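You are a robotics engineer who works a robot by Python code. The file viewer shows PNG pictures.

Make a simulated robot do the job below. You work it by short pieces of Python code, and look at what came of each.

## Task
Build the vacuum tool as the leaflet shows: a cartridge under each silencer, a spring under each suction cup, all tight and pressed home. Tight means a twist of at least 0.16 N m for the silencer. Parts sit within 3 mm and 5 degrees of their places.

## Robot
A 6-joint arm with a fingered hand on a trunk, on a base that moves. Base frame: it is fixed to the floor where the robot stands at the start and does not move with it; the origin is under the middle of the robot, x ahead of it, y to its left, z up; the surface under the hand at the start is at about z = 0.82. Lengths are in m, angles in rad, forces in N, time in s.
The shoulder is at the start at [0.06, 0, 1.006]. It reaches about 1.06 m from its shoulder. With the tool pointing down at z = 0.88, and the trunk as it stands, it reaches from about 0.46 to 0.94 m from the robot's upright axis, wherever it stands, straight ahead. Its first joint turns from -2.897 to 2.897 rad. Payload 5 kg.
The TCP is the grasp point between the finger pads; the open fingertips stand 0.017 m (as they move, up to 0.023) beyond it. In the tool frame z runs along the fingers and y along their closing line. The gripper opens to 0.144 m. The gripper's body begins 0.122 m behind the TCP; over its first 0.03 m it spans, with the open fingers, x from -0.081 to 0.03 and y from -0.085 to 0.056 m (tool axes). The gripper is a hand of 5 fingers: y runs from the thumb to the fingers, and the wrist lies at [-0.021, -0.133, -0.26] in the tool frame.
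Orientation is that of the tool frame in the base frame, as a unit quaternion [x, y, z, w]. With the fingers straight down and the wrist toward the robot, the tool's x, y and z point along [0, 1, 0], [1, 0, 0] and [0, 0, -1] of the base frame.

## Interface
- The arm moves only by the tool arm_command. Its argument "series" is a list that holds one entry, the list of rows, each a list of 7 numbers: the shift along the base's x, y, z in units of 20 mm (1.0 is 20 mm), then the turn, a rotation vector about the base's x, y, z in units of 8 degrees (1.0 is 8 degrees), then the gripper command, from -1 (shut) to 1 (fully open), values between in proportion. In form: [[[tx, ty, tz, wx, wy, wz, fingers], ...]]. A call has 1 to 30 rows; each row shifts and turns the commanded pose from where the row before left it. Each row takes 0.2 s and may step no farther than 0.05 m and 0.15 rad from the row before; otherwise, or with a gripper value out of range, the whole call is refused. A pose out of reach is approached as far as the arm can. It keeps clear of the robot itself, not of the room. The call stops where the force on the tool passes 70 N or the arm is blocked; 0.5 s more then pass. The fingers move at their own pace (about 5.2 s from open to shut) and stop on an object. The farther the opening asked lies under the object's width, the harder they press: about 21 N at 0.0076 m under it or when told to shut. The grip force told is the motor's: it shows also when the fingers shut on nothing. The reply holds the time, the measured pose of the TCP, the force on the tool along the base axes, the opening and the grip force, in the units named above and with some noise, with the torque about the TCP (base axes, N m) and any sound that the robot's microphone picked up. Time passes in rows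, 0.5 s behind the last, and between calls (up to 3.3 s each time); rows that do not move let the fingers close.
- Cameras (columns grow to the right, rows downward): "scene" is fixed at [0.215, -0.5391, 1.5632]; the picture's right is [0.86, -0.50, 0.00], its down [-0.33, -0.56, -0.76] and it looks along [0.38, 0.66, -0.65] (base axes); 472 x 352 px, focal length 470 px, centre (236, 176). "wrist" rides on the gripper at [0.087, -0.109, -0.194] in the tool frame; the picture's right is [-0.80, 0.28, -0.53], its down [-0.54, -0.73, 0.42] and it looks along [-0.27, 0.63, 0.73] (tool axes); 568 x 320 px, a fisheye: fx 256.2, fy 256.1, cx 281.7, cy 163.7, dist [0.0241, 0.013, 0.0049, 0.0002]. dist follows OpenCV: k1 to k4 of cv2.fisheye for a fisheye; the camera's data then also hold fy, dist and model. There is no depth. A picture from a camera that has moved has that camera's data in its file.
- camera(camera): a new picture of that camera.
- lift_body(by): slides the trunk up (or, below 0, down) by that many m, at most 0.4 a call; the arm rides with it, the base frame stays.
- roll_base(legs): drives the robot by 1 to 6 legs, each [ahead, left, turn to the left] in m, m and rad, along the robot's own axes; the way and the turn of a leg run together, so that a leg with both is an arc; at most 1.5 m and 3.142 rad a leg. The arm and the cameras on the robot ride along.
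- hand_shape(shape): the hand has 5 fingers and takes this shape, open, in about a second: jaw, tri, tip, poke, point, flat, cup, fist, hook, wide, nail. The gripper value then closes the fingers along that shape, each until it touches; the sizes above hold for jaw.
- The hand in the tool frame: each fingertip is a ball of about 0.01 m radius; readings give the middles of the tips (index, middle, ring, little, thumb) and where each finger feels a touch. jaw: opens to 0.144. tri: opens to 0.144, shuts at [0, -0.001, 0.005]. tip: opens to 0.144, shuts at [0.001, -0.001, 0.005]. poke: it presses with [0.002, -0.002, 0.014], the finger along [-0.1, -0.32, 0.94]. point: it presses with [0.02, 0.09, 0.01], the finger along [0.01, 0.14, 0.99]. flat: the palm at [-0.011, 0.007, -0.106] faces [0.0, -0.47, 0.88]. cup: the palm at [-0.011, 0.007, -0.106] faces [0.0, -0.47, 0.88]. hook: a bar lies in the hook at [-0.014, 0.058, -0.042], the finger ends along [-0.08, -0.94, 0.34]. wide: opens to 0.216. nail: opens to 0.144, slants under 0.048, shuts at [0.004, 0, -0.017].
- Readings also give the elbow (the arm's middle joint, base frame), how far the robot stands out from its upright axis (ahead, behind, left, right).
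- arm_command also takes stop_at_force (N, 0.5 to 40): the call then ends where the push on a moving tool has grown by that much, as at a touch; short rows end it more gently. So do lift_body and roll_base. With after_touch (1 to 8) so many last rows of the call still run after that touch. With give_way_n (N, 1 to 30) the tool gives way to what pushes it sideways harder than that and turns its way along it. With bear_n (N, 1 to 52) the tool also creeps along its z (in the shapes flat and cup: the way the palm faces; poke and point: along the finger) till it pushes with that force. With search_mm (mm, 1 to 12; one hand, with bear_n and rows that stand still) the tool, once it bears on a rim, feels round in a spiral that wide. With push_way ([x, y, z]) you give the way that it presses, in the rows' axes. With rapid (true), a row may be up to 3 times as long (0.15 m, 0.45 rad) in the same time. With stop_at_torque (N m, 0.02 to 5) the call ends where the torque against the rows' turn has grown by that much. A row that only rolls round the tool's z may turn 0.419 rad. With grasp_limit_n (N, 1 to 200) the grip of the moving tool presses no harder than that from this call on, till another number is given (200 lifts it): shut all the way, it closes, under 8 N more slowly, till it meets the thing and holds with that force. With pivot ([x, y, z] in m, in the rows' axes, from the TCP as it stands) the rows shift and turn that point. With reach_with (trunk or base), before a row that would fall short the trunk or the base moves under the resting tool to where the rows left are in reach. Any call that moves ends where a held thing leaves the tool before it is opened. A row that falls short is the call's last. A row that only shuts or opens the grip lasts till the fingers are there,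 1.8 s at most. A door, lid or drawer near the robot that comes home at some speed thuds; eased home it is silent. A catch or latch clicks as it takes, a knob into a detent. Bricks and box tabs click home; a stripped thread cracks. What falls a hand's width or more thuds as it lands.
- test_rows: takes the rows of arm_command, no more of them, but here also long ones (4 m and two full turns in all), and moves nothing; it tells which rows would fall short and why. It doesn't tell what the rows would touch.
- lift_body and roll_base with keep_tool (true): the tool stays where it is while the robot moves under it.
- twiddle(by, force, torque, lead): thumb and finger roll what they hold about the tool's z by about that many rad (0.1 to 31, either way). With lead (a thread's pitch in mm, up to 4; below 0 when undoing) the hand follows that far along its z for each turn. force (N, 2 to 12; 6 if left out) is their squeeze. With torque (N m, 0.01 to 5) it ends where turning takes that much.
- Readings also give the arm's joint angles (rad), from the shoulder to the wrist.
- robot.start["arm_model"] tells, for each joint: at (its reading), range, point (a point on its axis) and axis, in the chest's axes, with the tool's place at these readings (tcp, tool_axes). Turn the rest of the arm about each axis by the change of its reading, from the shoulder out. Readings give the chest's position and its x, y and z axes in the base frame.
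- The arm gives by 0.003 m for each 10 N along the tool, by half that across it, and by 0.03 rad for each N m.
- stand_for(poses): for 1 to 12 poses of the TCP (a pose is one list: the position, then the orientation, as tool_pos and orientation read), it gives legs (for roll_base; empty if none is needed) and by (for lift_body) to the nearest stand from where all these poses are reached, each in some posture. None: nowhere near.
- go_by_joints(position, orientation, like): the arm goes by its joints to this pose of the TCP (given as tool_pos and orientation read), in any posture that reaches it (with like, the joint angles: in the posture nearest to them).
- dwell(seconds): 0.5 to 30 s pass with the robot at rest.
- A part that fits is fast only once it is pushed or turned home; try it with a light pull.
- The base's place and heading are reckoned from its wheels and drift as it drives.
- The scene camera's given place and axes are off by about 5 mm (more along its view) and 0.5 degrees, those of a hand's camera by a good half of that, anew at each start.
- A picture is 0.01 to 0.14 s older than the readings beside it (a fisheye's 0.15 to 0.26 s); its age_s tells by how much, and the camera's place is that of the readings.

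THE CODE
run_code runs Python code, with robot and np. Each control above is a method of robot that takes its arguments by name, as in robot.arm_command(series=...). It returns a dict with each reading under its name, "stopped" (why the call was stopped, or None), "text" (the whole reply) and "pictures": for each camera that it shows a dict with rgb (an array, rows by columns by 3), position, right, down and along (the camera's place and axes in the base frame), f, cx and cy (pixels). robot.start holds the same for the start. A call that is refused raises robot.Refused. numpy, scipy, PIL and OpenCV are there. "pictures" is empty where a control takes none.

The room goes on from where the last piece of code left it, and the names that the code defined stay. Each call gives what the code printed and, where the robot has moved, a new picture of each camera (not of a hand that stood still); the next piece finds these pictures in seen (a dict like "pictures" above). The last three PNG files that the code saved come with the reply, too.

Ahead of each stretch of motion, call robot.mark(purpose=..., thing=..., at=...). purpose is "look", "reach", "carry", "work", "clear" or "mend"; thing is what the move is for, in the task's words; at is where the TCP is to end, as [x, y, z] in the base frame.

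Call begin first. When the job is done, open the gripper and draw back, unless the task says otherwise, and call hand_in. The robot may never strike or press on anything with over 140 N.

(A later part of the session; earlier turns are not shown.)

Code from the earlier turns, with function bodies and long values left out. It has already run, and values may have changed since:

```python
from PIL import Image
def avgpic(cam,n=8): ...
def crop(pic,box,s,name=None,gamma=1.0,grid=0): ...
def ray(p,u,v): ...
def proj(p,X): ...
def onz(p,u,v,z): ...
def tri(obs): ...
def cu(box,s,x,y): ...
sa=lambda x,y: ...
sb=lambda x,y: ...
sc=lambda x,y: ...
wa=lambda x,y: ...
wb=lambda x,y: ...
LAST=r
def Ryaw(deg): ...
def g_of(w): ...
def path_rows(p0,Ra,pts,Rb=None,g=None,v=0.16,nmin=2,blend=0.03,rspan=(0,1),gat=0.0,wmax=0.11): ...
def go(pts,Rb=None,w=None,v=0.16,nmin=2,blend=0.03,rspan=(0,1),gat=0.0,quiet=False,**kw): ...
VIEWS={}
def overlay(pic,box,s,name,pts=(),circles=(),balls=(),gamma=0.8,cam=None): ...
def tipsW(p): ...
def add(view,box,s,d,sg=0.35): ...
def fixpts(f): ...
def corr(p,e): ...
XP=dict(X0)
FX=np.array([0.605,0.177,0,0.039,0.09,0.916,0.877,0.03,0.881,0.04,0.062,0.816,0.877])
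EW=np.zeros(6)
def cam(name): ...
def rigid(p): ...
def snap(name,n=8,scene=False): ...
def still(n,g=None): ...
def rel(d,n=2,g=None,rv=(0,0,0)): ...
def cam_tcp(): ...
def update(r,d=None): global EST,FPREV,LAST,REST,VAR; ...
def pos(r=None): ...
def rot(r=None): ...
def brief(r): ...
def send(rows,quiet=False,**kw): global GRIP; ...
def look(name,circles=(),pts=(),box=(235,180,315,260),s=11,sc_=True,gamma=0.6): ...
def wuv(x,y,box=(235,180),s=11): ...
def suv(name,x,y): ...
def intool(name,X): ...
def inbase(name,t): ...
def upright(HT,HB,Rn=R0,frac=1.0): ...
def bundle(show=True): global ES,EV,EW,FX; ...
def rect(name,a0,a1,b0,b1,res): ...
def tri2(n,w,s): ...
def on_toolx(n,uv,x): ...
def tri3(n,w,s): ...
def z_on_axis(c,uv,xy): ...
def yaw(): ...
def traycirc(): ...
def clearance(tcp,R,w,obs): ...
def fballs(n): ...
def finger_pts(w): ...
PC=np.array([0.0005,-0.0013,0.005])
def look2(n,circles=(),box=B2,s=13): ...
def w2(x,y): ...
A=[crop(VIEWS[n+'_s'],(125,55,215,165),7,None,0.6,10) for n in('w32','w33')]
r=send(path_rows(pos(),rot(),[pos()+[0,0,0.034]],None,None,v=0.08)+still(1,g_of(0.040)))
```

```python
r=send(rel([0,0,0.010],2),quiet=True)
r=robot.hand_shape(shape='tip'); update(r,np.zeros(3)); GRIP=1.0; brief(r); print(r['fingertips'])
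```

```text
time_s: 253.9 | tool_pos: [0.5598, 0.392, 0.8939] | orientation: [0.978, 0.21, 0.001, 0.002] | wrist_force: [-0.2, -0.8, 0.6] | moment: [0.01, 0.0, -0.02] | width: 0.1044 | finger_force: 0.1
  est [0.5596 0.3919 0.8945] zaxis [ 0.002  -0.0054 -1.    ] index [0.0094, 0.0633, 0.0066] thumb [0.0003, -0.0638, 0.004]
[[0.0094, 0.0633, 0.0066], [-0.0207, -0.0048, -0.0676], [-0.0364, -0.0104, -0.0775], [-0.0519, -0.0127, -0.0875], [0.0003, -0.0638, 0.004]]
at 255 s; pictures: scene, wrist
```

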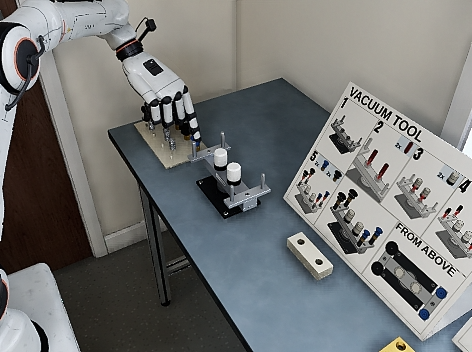

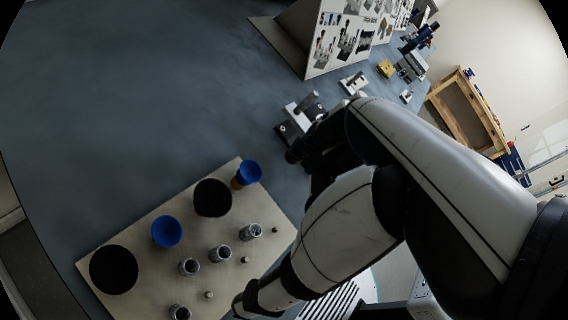

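```python
p=snap('w34',scene=True)
tt=[p['tcp']+p['R']@np.array(a) for a in ([0.0004,0.081,0.0066],[0.0094,0.081,0.0066])]
overlay(p,(260,90,380,210),8,'a.png',balls=[(t_,0.0093) for t_ in tt],cam=cam('w34'),gamma=0.4)
crop(VIEWS['w34_s'],(115,45,225,165),8,'b.png',0.6,10)
print(robot.test_rows(series=[[[0,0,0,0,0,0,1.0]]])['text'])
```

```text
every row is in reach
fingertips at the last pose, as now bent (base frame): [[0.594, 0.318, 0.893], [0.539, 0.389, 0.962], [0.522, 0.386, 0.973], [0.507, 0.382, 0.983], [0.526, 0.467, 0.892]]
at 265 s; pictures: scene, wrist, a.png, b.png
```

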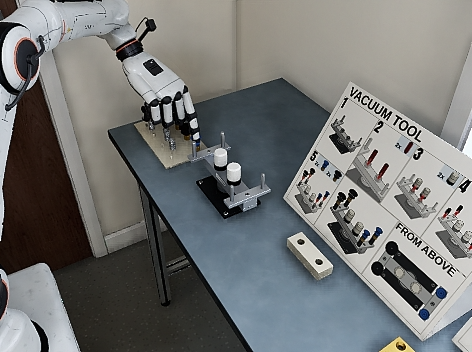

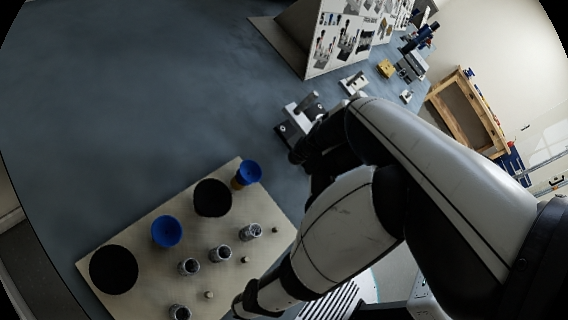

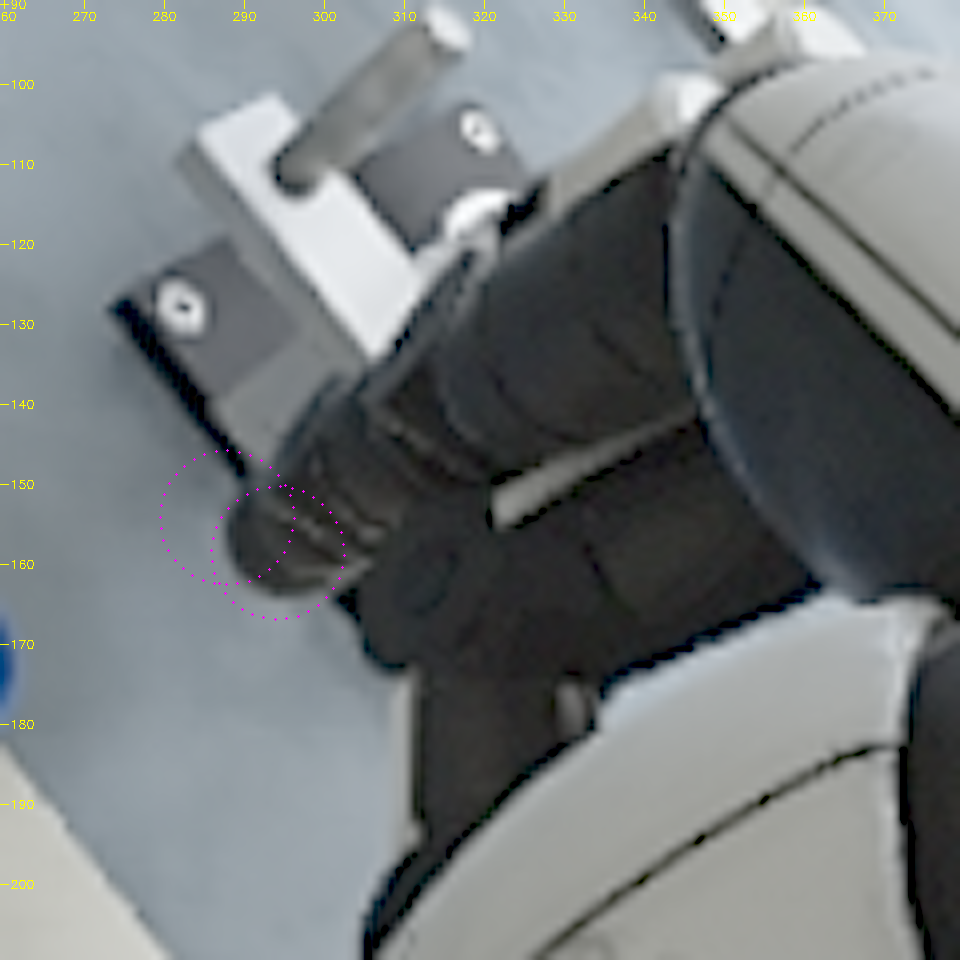

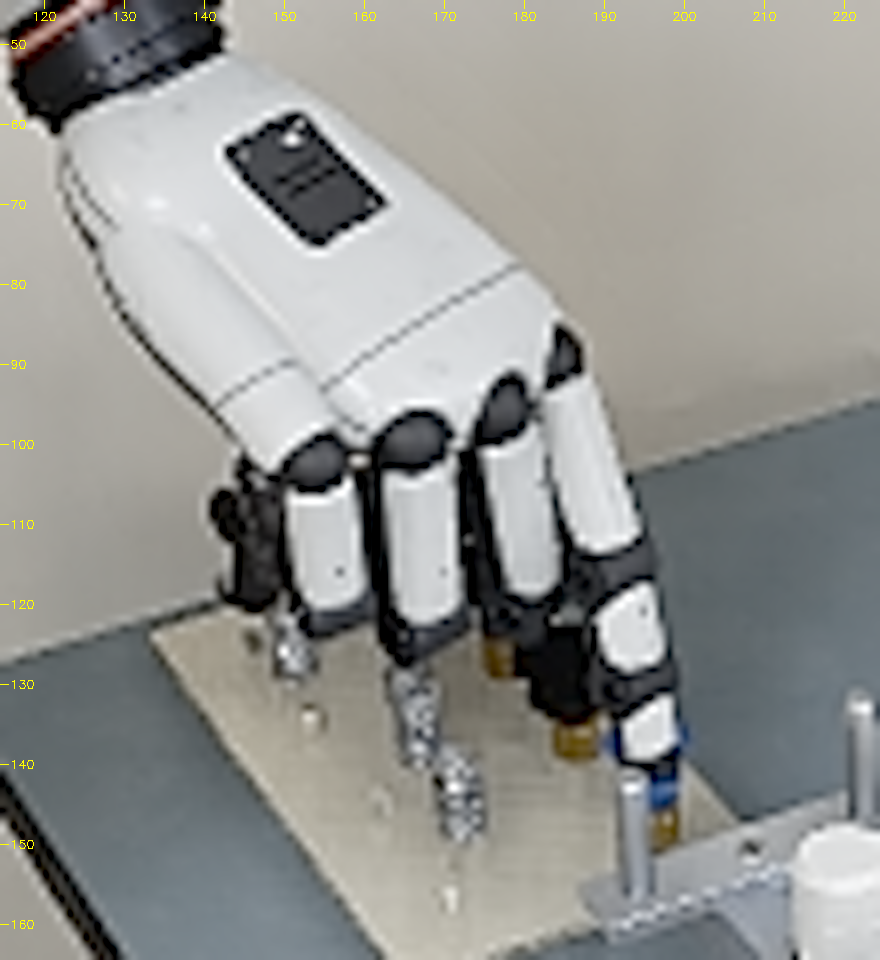

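```python
r=robot.hand_shape(shape='tri'); update(r,np.zeros(3)); brief(r); print(r['fingertips'])
r=robot.hand_shape(shape='tip'); update(r,np.zeros(3)); brief(r); print(r['fingertips'])
```

```text
time_s: 267.8 | tool_pos: [0.5598, 0.392, 0.8938] | orientation: [0.978, 0.21, 0.001, 0.002] | wrist_force: [0.0, 0.1, -0.1] | moment: [0.02, -0.03, -0.03] | width: 0.1315 | finger_force: 0.0
  est [0.5596 0.3919 0.8943] zaxis [ 0.0021 -0.0054 -1.    ] index [0.0115, 0.0793, 0.0052] thumb [0.0, -0.083, 0.0025]
[[0.0115, 0.0793, 0.0052], [-0.018, 0.0717, 0.0059], [-0.0358, -0.0099, -0.0783], [-0.0519, -0.0127, -0.0875], [0.0, -0.083, 0.0025]]
time_s: 269.4 | tool_pos: [0.5597, 0.3921, 0.8939] | orientation: [0.978, 0.208, 0.0, 0.002] | wrist_force: [0.8, 0.8, 0.5] | moment: [0.03, 0.03, 0.02] | width: 0.1308 | finger_force: 0.1
  est [0.5597 0.3919 0.8941] zaxis [ 0.0012 -0.0056 -1.    ] index [0.0001, 0.0817, 0.0033] thumb [0.0, -0.083, 0.0025]
[[0.0001, 0.0817, 0.0033], [-0.0126, -0.0057, -0.0633], [-0.0358, -0.0099, -0.0783], [-0.0519, -0.0127, -0.0875], [0.0, -0.083, 0.0025]]
at 270 s; pictures: scene, wrist
```

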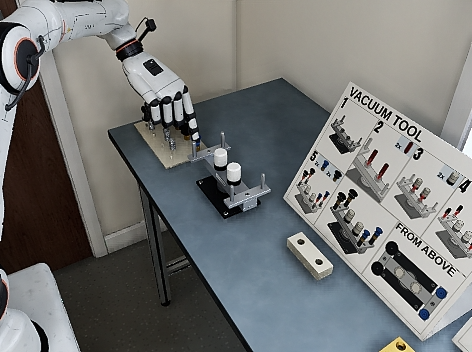

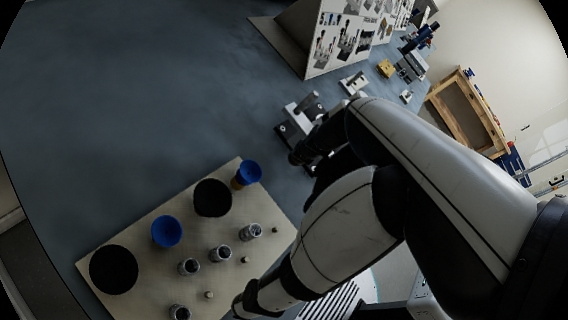

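```python
X=XP['spr4']; Rt=Ryaw(-68); t=X+[0,0,-0.008]-Rt@PC
robot.mark(purpose='reach',thing='first spring',at=list(t))
r=go(t+[0,0,0.031],Rt,w=0.024,nmin=22); print(r['fingertips'])
look2('w35',circles=[(X,0.0072),(X-[0,0,0.029],0.0072)]);
overlay(VIEWS['w35'],(70,145,290,320),5,'b.png',circles=traycirc()+[(XP[k],0.003) for k in('pin2','pin3','pin4')],cam=cam('w35'),gamma=0.6);
```

```text
time_s: 277.2 | tool_pos: [0.5592, 0.391, 0.8845] | orientation: [0.981, 0.191, 0.004, -0.002] | wrist_force: [0.1, -0.2, -0.4] | moment: [0.0, -0.03, 0.01] | width: 0.0221 | finger_force: 0.0
  est [0.5599 0.3913 0.8834] zaxis [ 0.0063  0.0043 -1.    ] index [0.0016, 0.0216, 0.0063] thumb [0.0006, -0.0233, 0.0048]
[[0.0016, 0.0216, 0.0063], [-0.012, -0.0053, -0.067], [-0.0358, -0.0099, -0.0783], [-0.0504, -0.0124, -0.0875], [0.0006, -0.0233, 0.0048]]
at 277 s; pictures: scene, wrist, a.png, c.png, b.png
```

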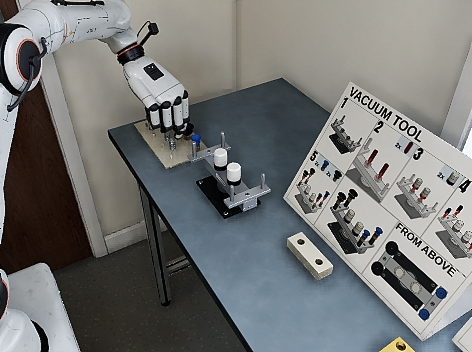

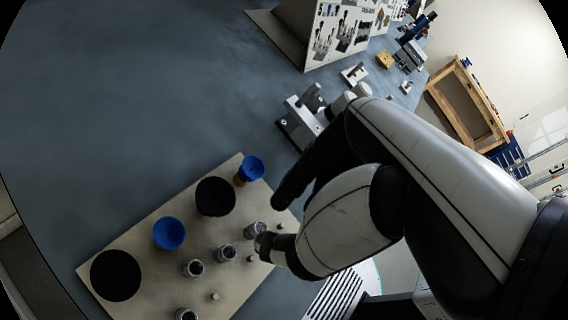

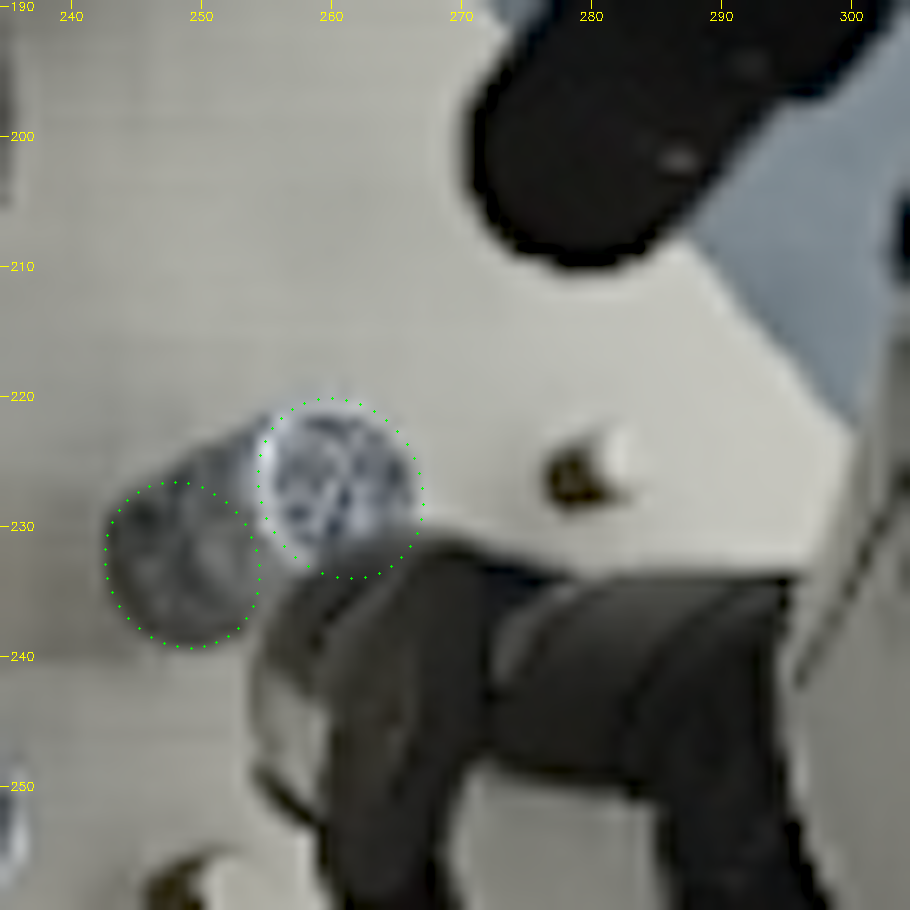

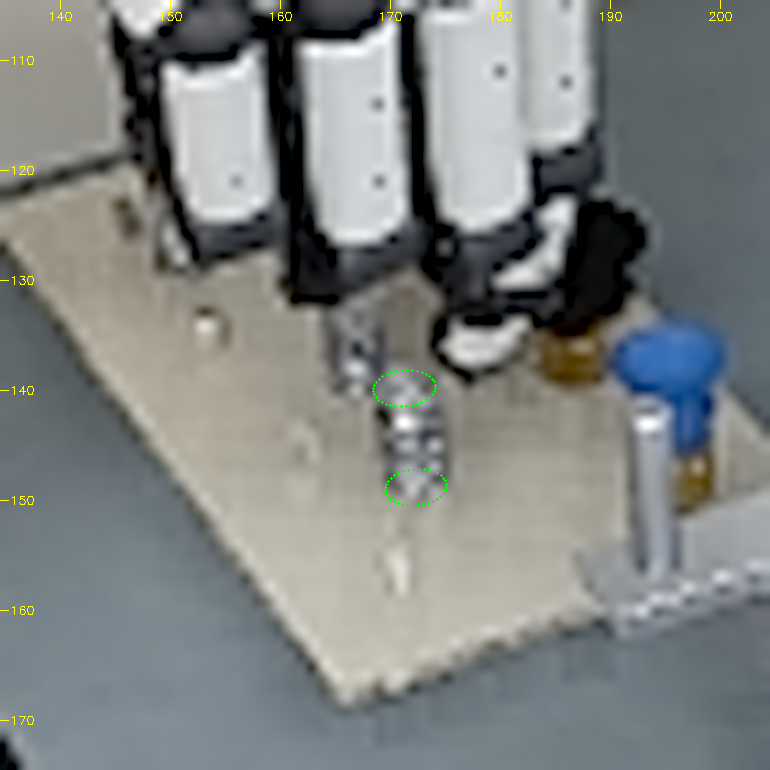

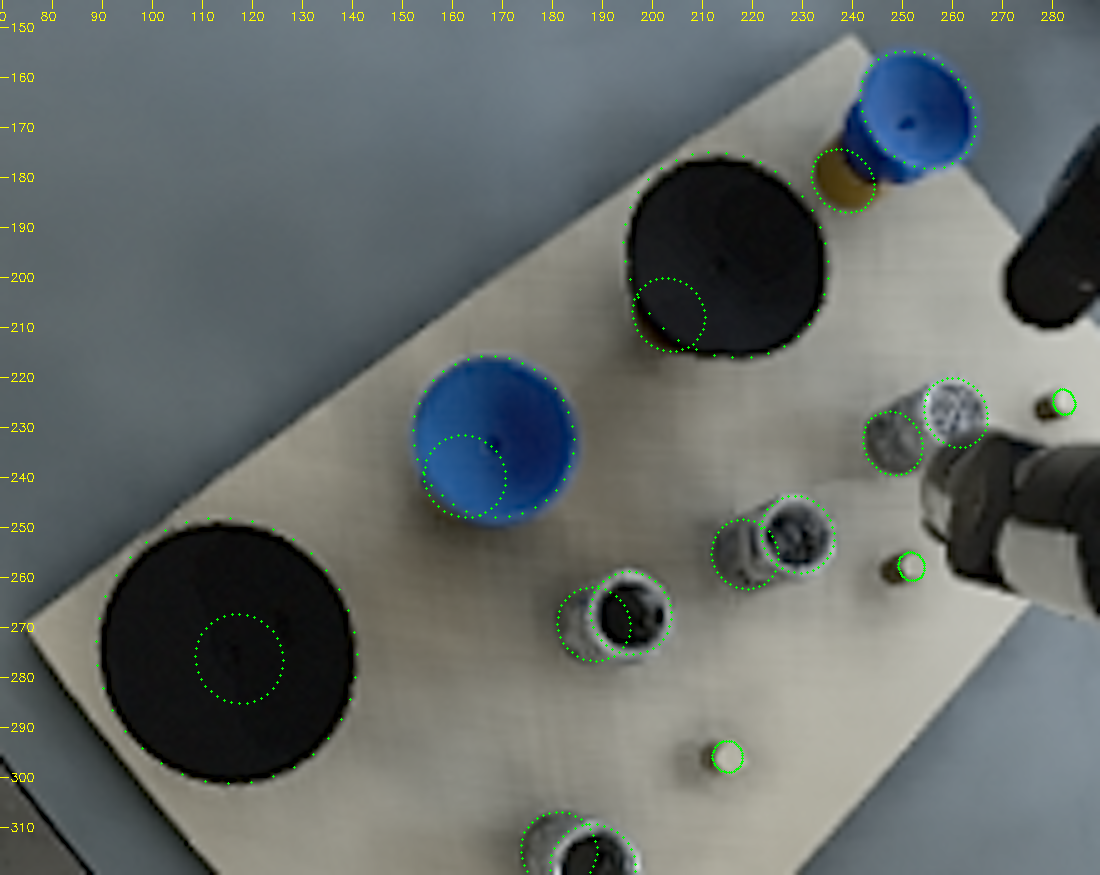

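```python
PC=np.array([0.0007,-0.0013,0.005])
def aligned(): f=LAST['fingertips']; return abs(f[0][0]-f[4][0])<0.003 and f[1][0]>-0.0155
def pick(X,depth,thing,dest,force=8,wpre=0.019,lift=0.036,pc=None):
    global XG
    pc=PC if pc is None else pc
    t=X+[0,0,-depth]-rot()@pc; d=t-pos()
    r=send(rel([d[0],d[1],-0.005],1)+rel([0,0,d[2]+0.005],max(2,int(np.ceil(-d[2]/0.005))-1)),stop_at_force=3)
    if r['stopped'] or not aligned(): print('CHECK',r['fingertips']); return False
    d=t-pos(); d[2]=0; print('rest',d)
    r=send((rel(d,1,g_of(wpre)) if np.linalg.norm(d)>0.0005 else [])+still(2,-1),grasp_limit_n=force)
    XG=rot().T@(X-pos()); print('in tool',XG)
    if 'touch' not in r or r['finger_force']<0.6*force: print('NO GRIP'); return False
    robot.mark(purpose='carry',thing=thing,at=[float(x) for x in dest])
    r=send(rel([0,0,0.003],1)+rel([0,0,0.005],1)+rel([0,0,lift-0.008],4))
    return not r['stopped']
ok=pick(XP['spr4'],0.008,'first spring',XP['postFR_top']-[0,0,0.012])
look2('w36',circles=[(pos()+rot()@XG,0.0072),(pos()+rot()@XG-[0,0,0.029],0.0072)]);
```

```text
time_s: 279.0 | tool_pos: [0.5613, 0.393, 0.8505] | orientation: [0.981, 0.192, 0.003, -0.001] | wrist_force: [0.1, -1.0, 0.1] | moment: [0.04, -0.02, 0.04] | width: 0.0221 | finger_force: 0.1
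  est [0.5603 0.3916 0.8514] zaxis [ 0.0055  0.0027 -1.    ] index [0.0016, 0.0216, 0.0063] thumb [0.0006, -0.0233, 0.0048]
rest [-0.0003 -0.0002  0.    ]
time_s: 280.5 | tool_pos: [0.5612, 0.393, 0.851] | orientation: [0.981, 0.191, 0.003, -0.002] | wrist_force: [0.3, -0.1, 0.2] | mean force: [0.09, 0.03, 0.15] | moment: [-0.03, 0.01, 0.05] | width: 0.0103 | finger_force: 8.2 | touch: [[0.0, 0.0083, 0.0059], -, -, -, [-0.0009, -0.0083, 0.0038]]
  est [0.5604 0.3921 0.8512] zaxis [ 0.0055  0.005  -1.    ] index [0.0014, 0.0154, 0.0057] thumb [0.0001, -0.0171, 0.0041]
in tool [ 0.0001 -0.0009 -0.0035]
time_s: 282.2 | tool_pos: [0.5586, 0.3929, 0.889] | orientation: [0.981, 0.191, 0.004, -0.002] | wrist_force: [0.5, 0.6, -0.3] | moment: [-0.01, 0.01, 0.0] | width: 0.0103 | finger_force: 8.4 | touch: [[0.0004, 0.0078, 0.0057], -, -, -, [-0.0008, -0.008, 0.0034]]
  est [0.56   0.3921 0.8879] zaxis [ 0.0063  0.0044 -1.    ] index [0.0014, 0.0154, 0.0057] thumb [0.0001, -0.0171, 0.0041]
at 282 s; pictures: scene, wrist, a.png, c.png
```

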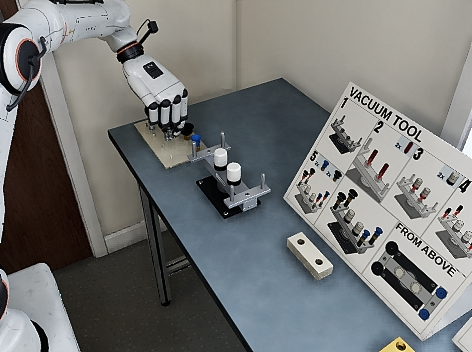

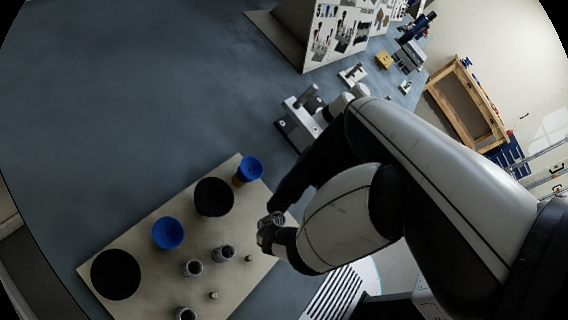

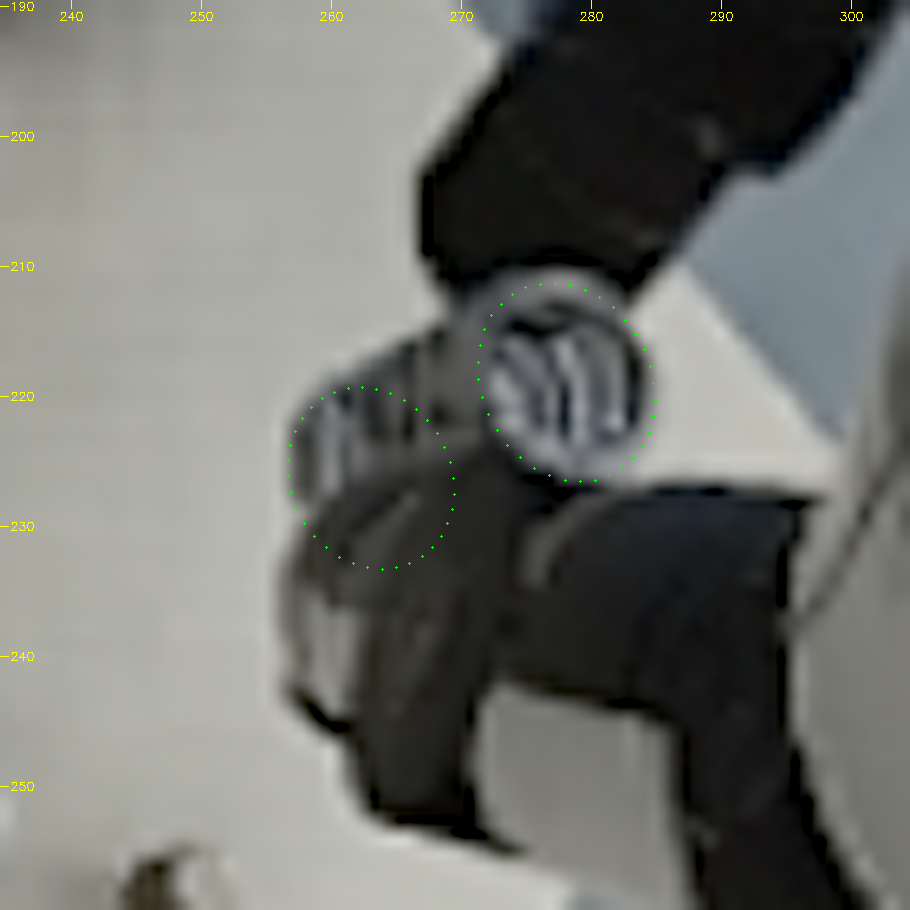

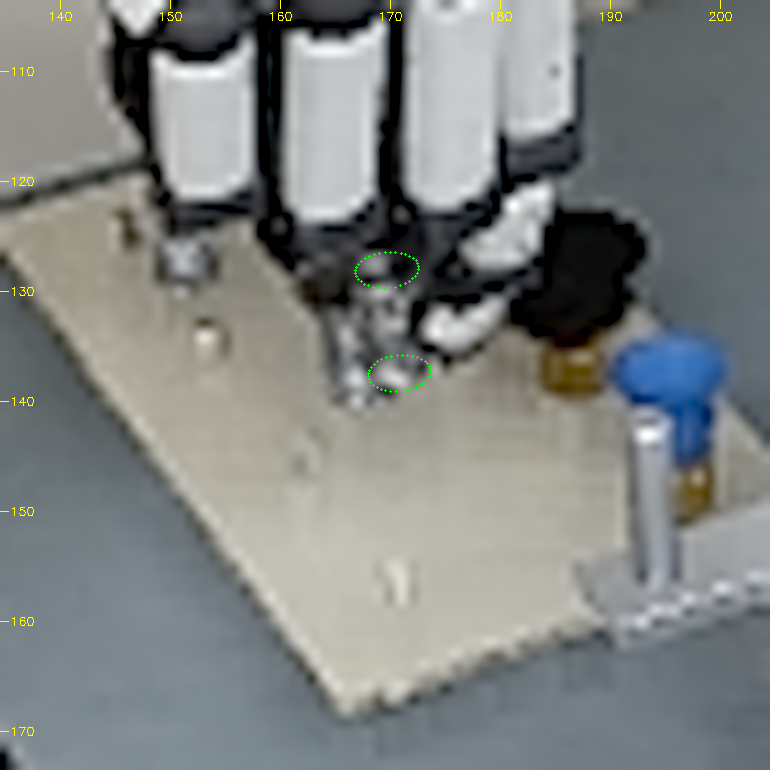

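```python
def held_from(n,uv,ztool):
    p=VIEWS[n]; o,d=ray(corr(p,EW),*uv); o=p['R'].T@(o-p['tcp']); d=p['R'].T@d
    return o+d*(ztool-o[2])/d[2]
HT=held_from('w36',w2(563,375),XG[2]); HB=HT+rot().T@np.array([0,0,-0.029]); print(HT,HB)
def carry(post,yawd,gap=0.005,zt=0.985,v=0.14,frac=0.8):
    Rt=upright(HT,HB,Ryaw(yawd),frac=frac)
    tgt=XP[post]+[0,0,gap]-Rt@HB
    p=pos()
    r=go([[p[0],p[1],zt],[tgt[0],tgt[1],zt],tgt],Rt,blend=[0.05,0.02],v=v,rspan=(0.1,0.9),wmax=0.13)
    print('bottom-post',pos()+rot()@HB-XP[post]); return r
post='postFR_top'; r=carry(post,-30)
look2('w37',circles=[(pos()+rot()@HT,0.0072),(pos()+rot()@HB,0.0072),(XP[post],0.0045),(XP[post]-[0,0,0.0407],0.0045)]);
```

```text
[ 0.0006 -0.0006 -0.0035] [ 0.0004 -0.0006  0.0255]
time_s: 287.3 | tool_pos: [0.6406, 0.0867, 0.9606] | orientation: [0.866, 0.5, 0.001, -0.004] | wrist_force: [-0.4, 0.2, 0.4] | moment: [-0.02, -0.03, 0.0] | width: 0.0103 | finger_force: 8.0 | touch: [[-0.0004, 0.0075, 0.0055], -, -, -, [0.0004, -0.0096, 0.0044]]
  est [0.6408 0.086  0.9606] zaxis [-0.0009  0.0061 -1.    ] index [0.0014, 0.0154, 0.0057] thumb [0.0015, -0.0168, 0.0047]
bottom-post [ 0.0007 -0.0002  0.0055]
at 287 s; pictures: scene, wrist, a.png, c.png
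```

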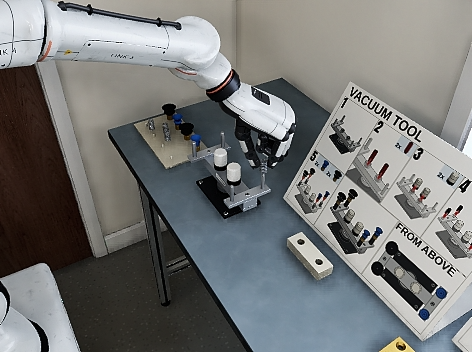

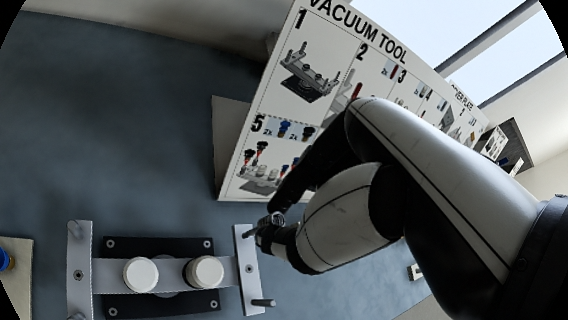

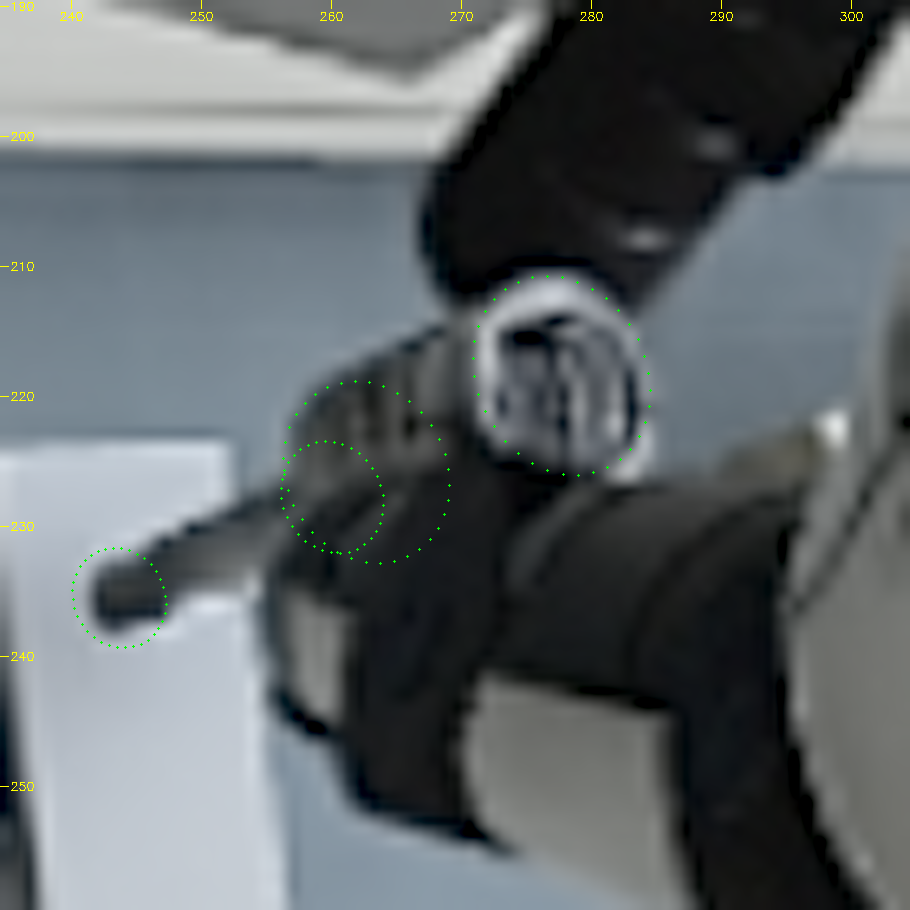

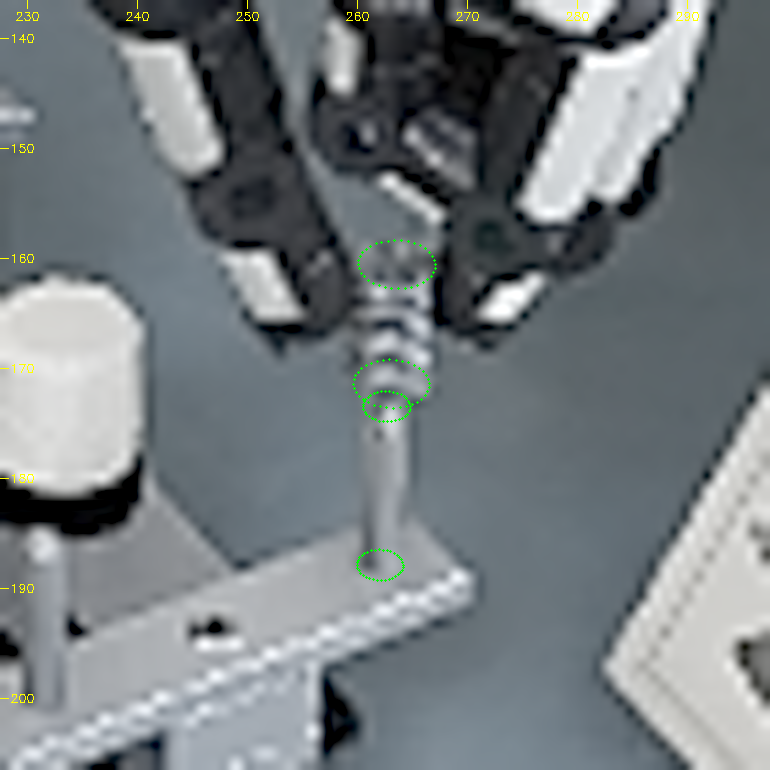

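```python
ZB=FX[6]
def place_spring(dxy):
    dz=ZB-(pos()+rot()@HB)[2]-0.0003
    r=send(rel([dxy[0],dxy[1],-0.002],1)+rel([0,0,-0.009],3)+rel([0,0,dz+0.011],8),stop_at_force=2.5)
    b=(pos()+rot()@HB)[2]; print('bottom z',b)
    if b<ZB+0.003:
        r=send(still(1,g_of(0.024))); return True
    return False
ok=place_spring([-0.0009,0.0003])
look2('w38',circles=[(np.r_[XP[post][:2],ZB+0.029],0.0072),(np.r_[XP[post][:2],ZB],0.0072),(XP[post],0.0037)]); print(LAST['fingertips'])
```

```text
time_s: 290.2 | tool_pos: [0.6397, 0.0857, 0.9151] | orientation: [0.866, 0.5, 0.001, -0.003] | wrist_force: [-0.2, -0.1, -0.5] | moment: [0.01, 0.03, 0.01] | width: 0.0102 | finger_force: 7.9 | touch: [[-0.0009, 0.0077, 0.0061], -, -, -, [-0.0011, -0.0076, 0.0044]]
  est [0.6397 0.0861 0.9146] zaxis [-0.0001  0.0057 -1.    ] index [0.0014, 0.0154, 0.0057] thumb [0.0, -0.0172, 0.0033]
bottom z 0.8891482946382442
time_s: 291.7 | tool_pos: [0.6393, 0.0861, 0.9149] | orientation: [0.866, 0.5, 0.001, -0.003] | wrist_force: [-0.7, -0.1, 0.1] | mean force: [-0.04, 0.11, -0.15] | moment: [0.01, 0.01, 0.01] | width: 0.0223 | finger_force: 0.0
  est [0.6395 0.0862 0.9147] zaxis [-0.      0.0058 -1.    ] index [0.0005, 0.0214, 0.0063] thumb [-0.0011, -0.0242, 0.0044]
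[[0.0005, 0.0214, 0.0063], [-0.0113, -0.0044, -0.0692], [-0.0355, -0.0102, -0.079], [-0.0529, -0.0107, -0.0889], [-0.0011, -0.0242, 0.0044]]
at 292 s; pictures: scene, wrist, a.png, c.png
```

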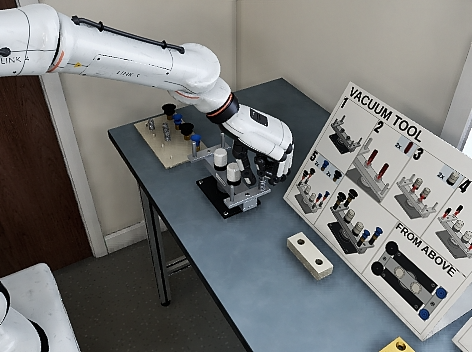

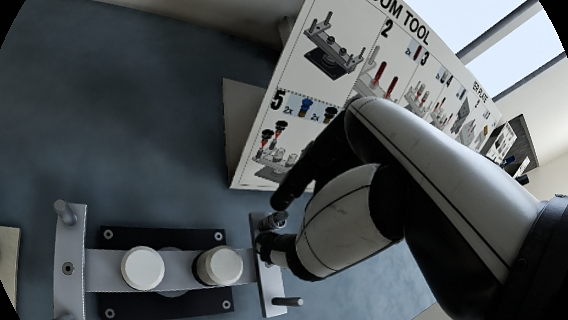

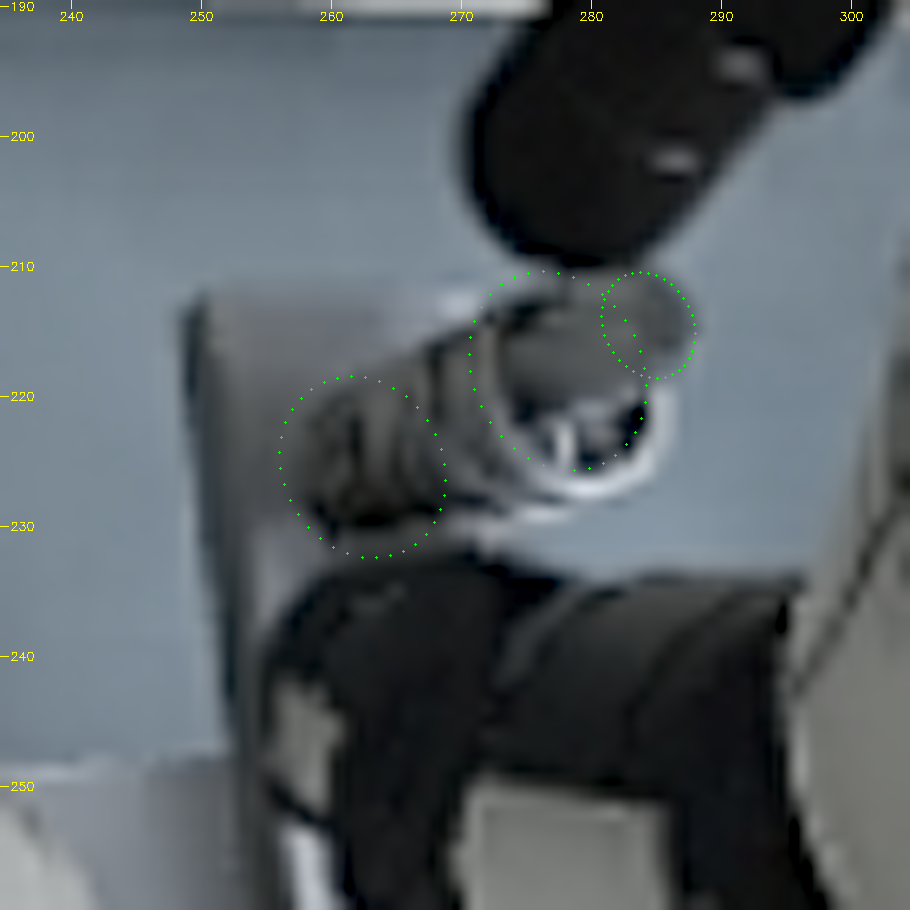

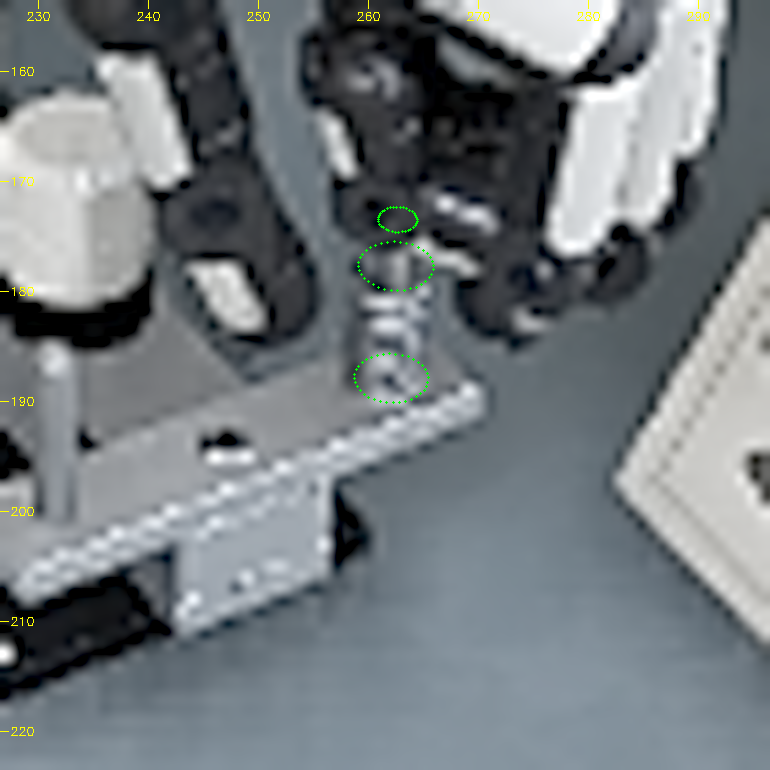

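```python
def reach(k,yawd,thing,depth=0.008,hover=0.032,w=None,zt=0.975,pc=None):
    X=XP[k]; Rt=Ryaw(yawd); t=X+[0,0,-depth]-Rt@(PC if pc is None else pc)
    robot.mark(purpose='reach',thing=thing,at=[float(x) for x in t])
    p=pos()
    L=np.linalg.norm(t[:2]-p[:2])+2*zt-p[2]-t[2]-hover; s0=min(0.3,(zt-p[2]-0.015)/L)
    rows=path_rows(p,rot(),[[p[0],p[1],zt],[t[0],t[1],zt-0.005],t+[0,0,hover]],Rt,None if w is None else g_of(w),blend=[0.025,0.055],rspan=(s0,0.93),gat=s0,wmax=0.13)
    r=send(rows); print(r['fingertips']); return X
X=reach('spr3',-67,'second spring')
look2('w39',circles=[(X,0.0072),(X-[0,0,0.029],0.0072)]);
overlay(VIEWS['w39_s'],(245,165,280,200),22,'b.png',circles=[(np.r_[XP[post][:2],ZB+0.029],0.0072),(np.r_[XP[post][:2],ZB],0.0072)],cam=cam('w39_s'),gamma=0.9);
```

```text
time_s: 296.7 | tool_pos: [0.5657, 0.4345, 0.8831] | orientation: [0.98, 0.198, -0.002, 0.002] | wrist_force: [0.5, -0.5, -0.6] | moment: [0.01, -0.01, -0.02] | width: 0.0223 | finger_force: 0.1
  est [0.5652 0.4338 0.8825] zaxis [-0.0042 -0.0069 -1.    ] index [0.0005, 0.0214, 0.0063] thumb [-0.0011, -0.0242, 0.0044]
[[0.0005, 0.0214, 0.0063], [-0.0124, -0.005, -0.0673], [-0.0352, -0.0105, -0.0785], [-0.0517, -0.0112, -0.0876], [-0.0011, -0.0242, 0.0044]]
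at 297 s; pictures: scene, wrist, a.png, c.png, b.png
```

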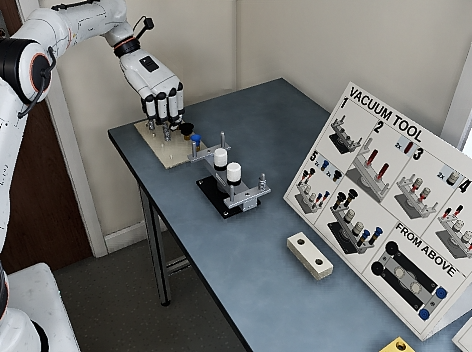

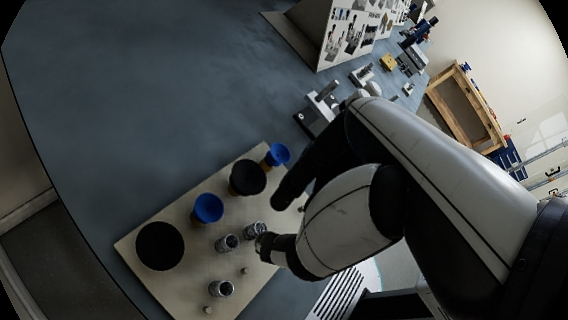

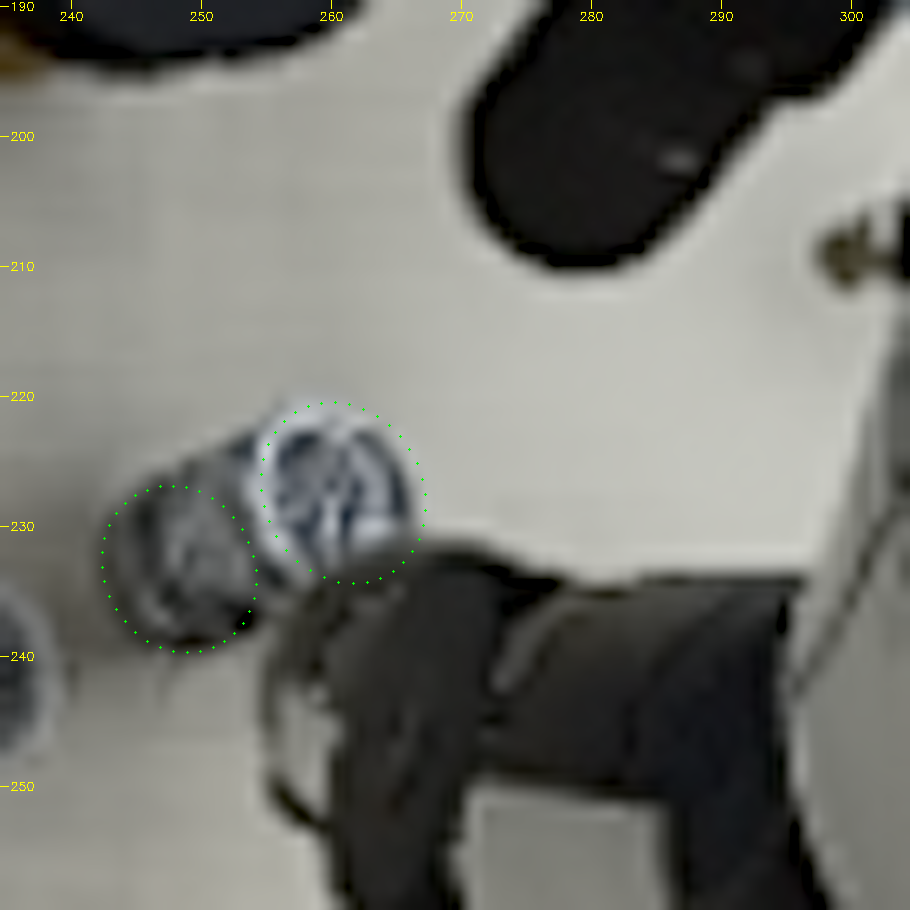

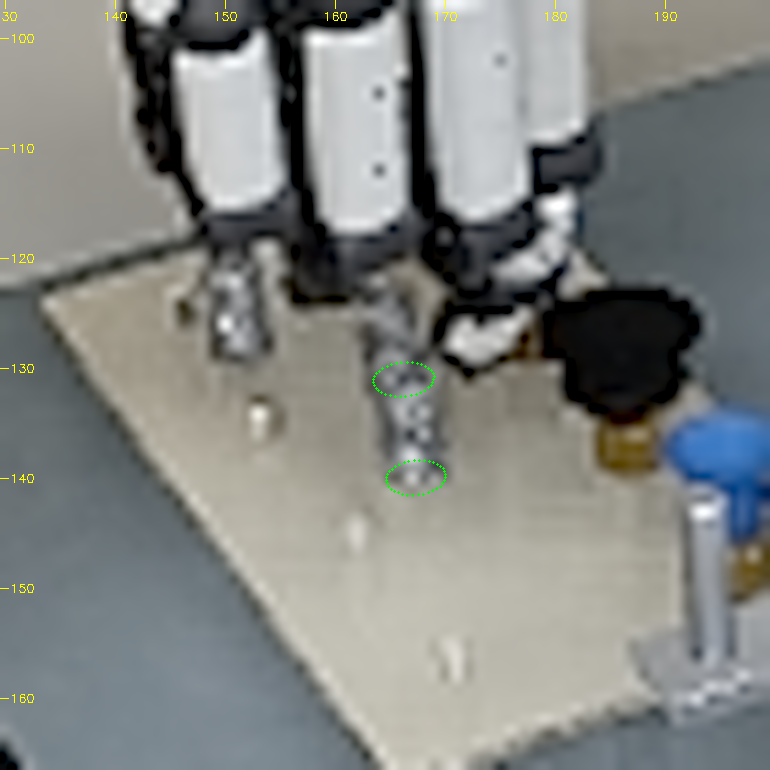

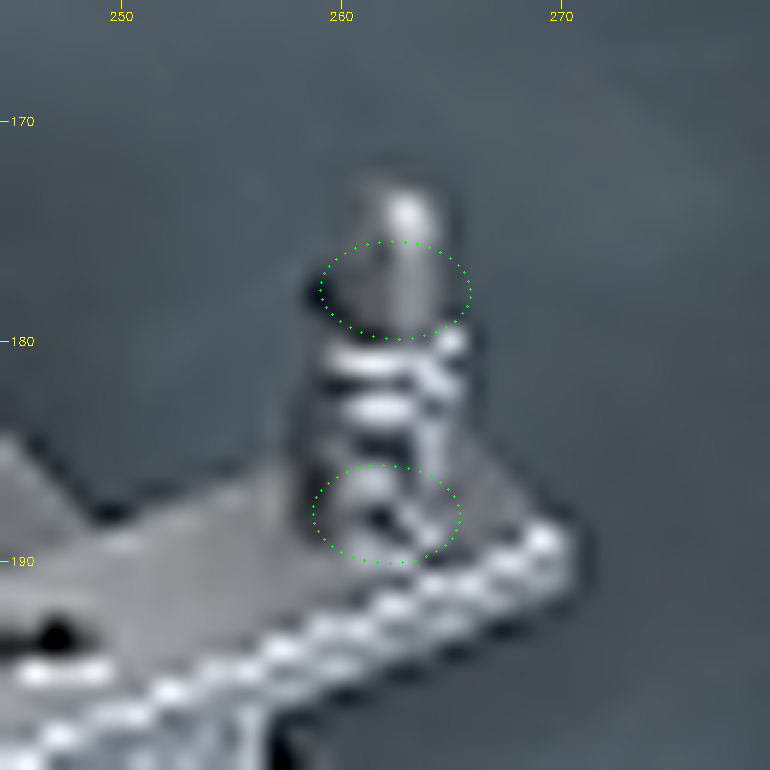

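```python
X=onz(cam('w39'),*w2(338,491),XP['spr3'][2]); print(X)
post='postNR_top'
ok=pick(X,0.008,'second spring',XP[post]-[0,0,0.015],pc=np.array([0.0004,-0.0012,0.005]))
look2('w40',circles=[(pos()+rot()@XG,0.0072),(pos()+rot()@XG-[0,0,0.029],0.0072)]);
```

```text
[0.5654 0.4361 0.8547]
time_s: 298.7 | tool_pos: [0.5637, 0.4353, 0.8514] | orientation: [0.98, 0.197, -0.001, 0.0] | wrist_force: [0.2, 0.0, 0.3] | moment: [0.03, -0.04, 0.02] | width: 0.0223 | finger_force: 0.0
  est [0.5646 0.4351 0.8518] zaxis [-0.0019 -0.0021 -1.    ] index [0.0005, 0.0214, 0.0063] thumb [-0.0011, -0.0242, 0.0044]
rest [ 0.0009 -0.0003  0.    ]
time_s: 300.4 | tool_pos: [0.5655, 0.4357, 0.852] | orientation: [0.98, 0.197, -0.001, 0.0] | wrist_force: [0.0, 0.4, 0.3] | mean force: [0.23, -0.1, 0.26] | moment: [0.0, -0.01, 0.0] | width: 0.0107 | finger_force: 8.4 | touch: [[0.0013, 0.0073, 0.0057], -, -, -, [0.0012, -0.0082, 0.0039]]
  est [0.5652 0.435  0.8517] zaxis [-0.003  -0.0018 -1.    ] index [0.0015, 0.0152, 0.0063] thumb [0.0004, -0.017, 0.0042]
in tool [ 0.0006 -0.0009 -0.003 ]
time_s: 302.0 | tool_pos: [0.5651, 0.4378, 0.8887] | orientation: [0.98, 0.197, -0.001, 0.0] | wrist_force: [0.5, -1.1, -0.3] | moment: [0.02, 0.0, -0.01] | width: 0.0113 | finger_force: 7.7 | touch: [[0.0008, 0.0065, 0.0061], -, -, -, [0.0007, -0.0074, 0.0041]]
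  est [0.5649 0.4358 0.8881] zaxis [-0.002  -0.0006 -1.    ] index [0.0015, 0.0152, 0.0063] thumb [-0.0003, -0.0157, 0.0041]
at 302 s; pictures: scene, wrist, a.png, c.png
```

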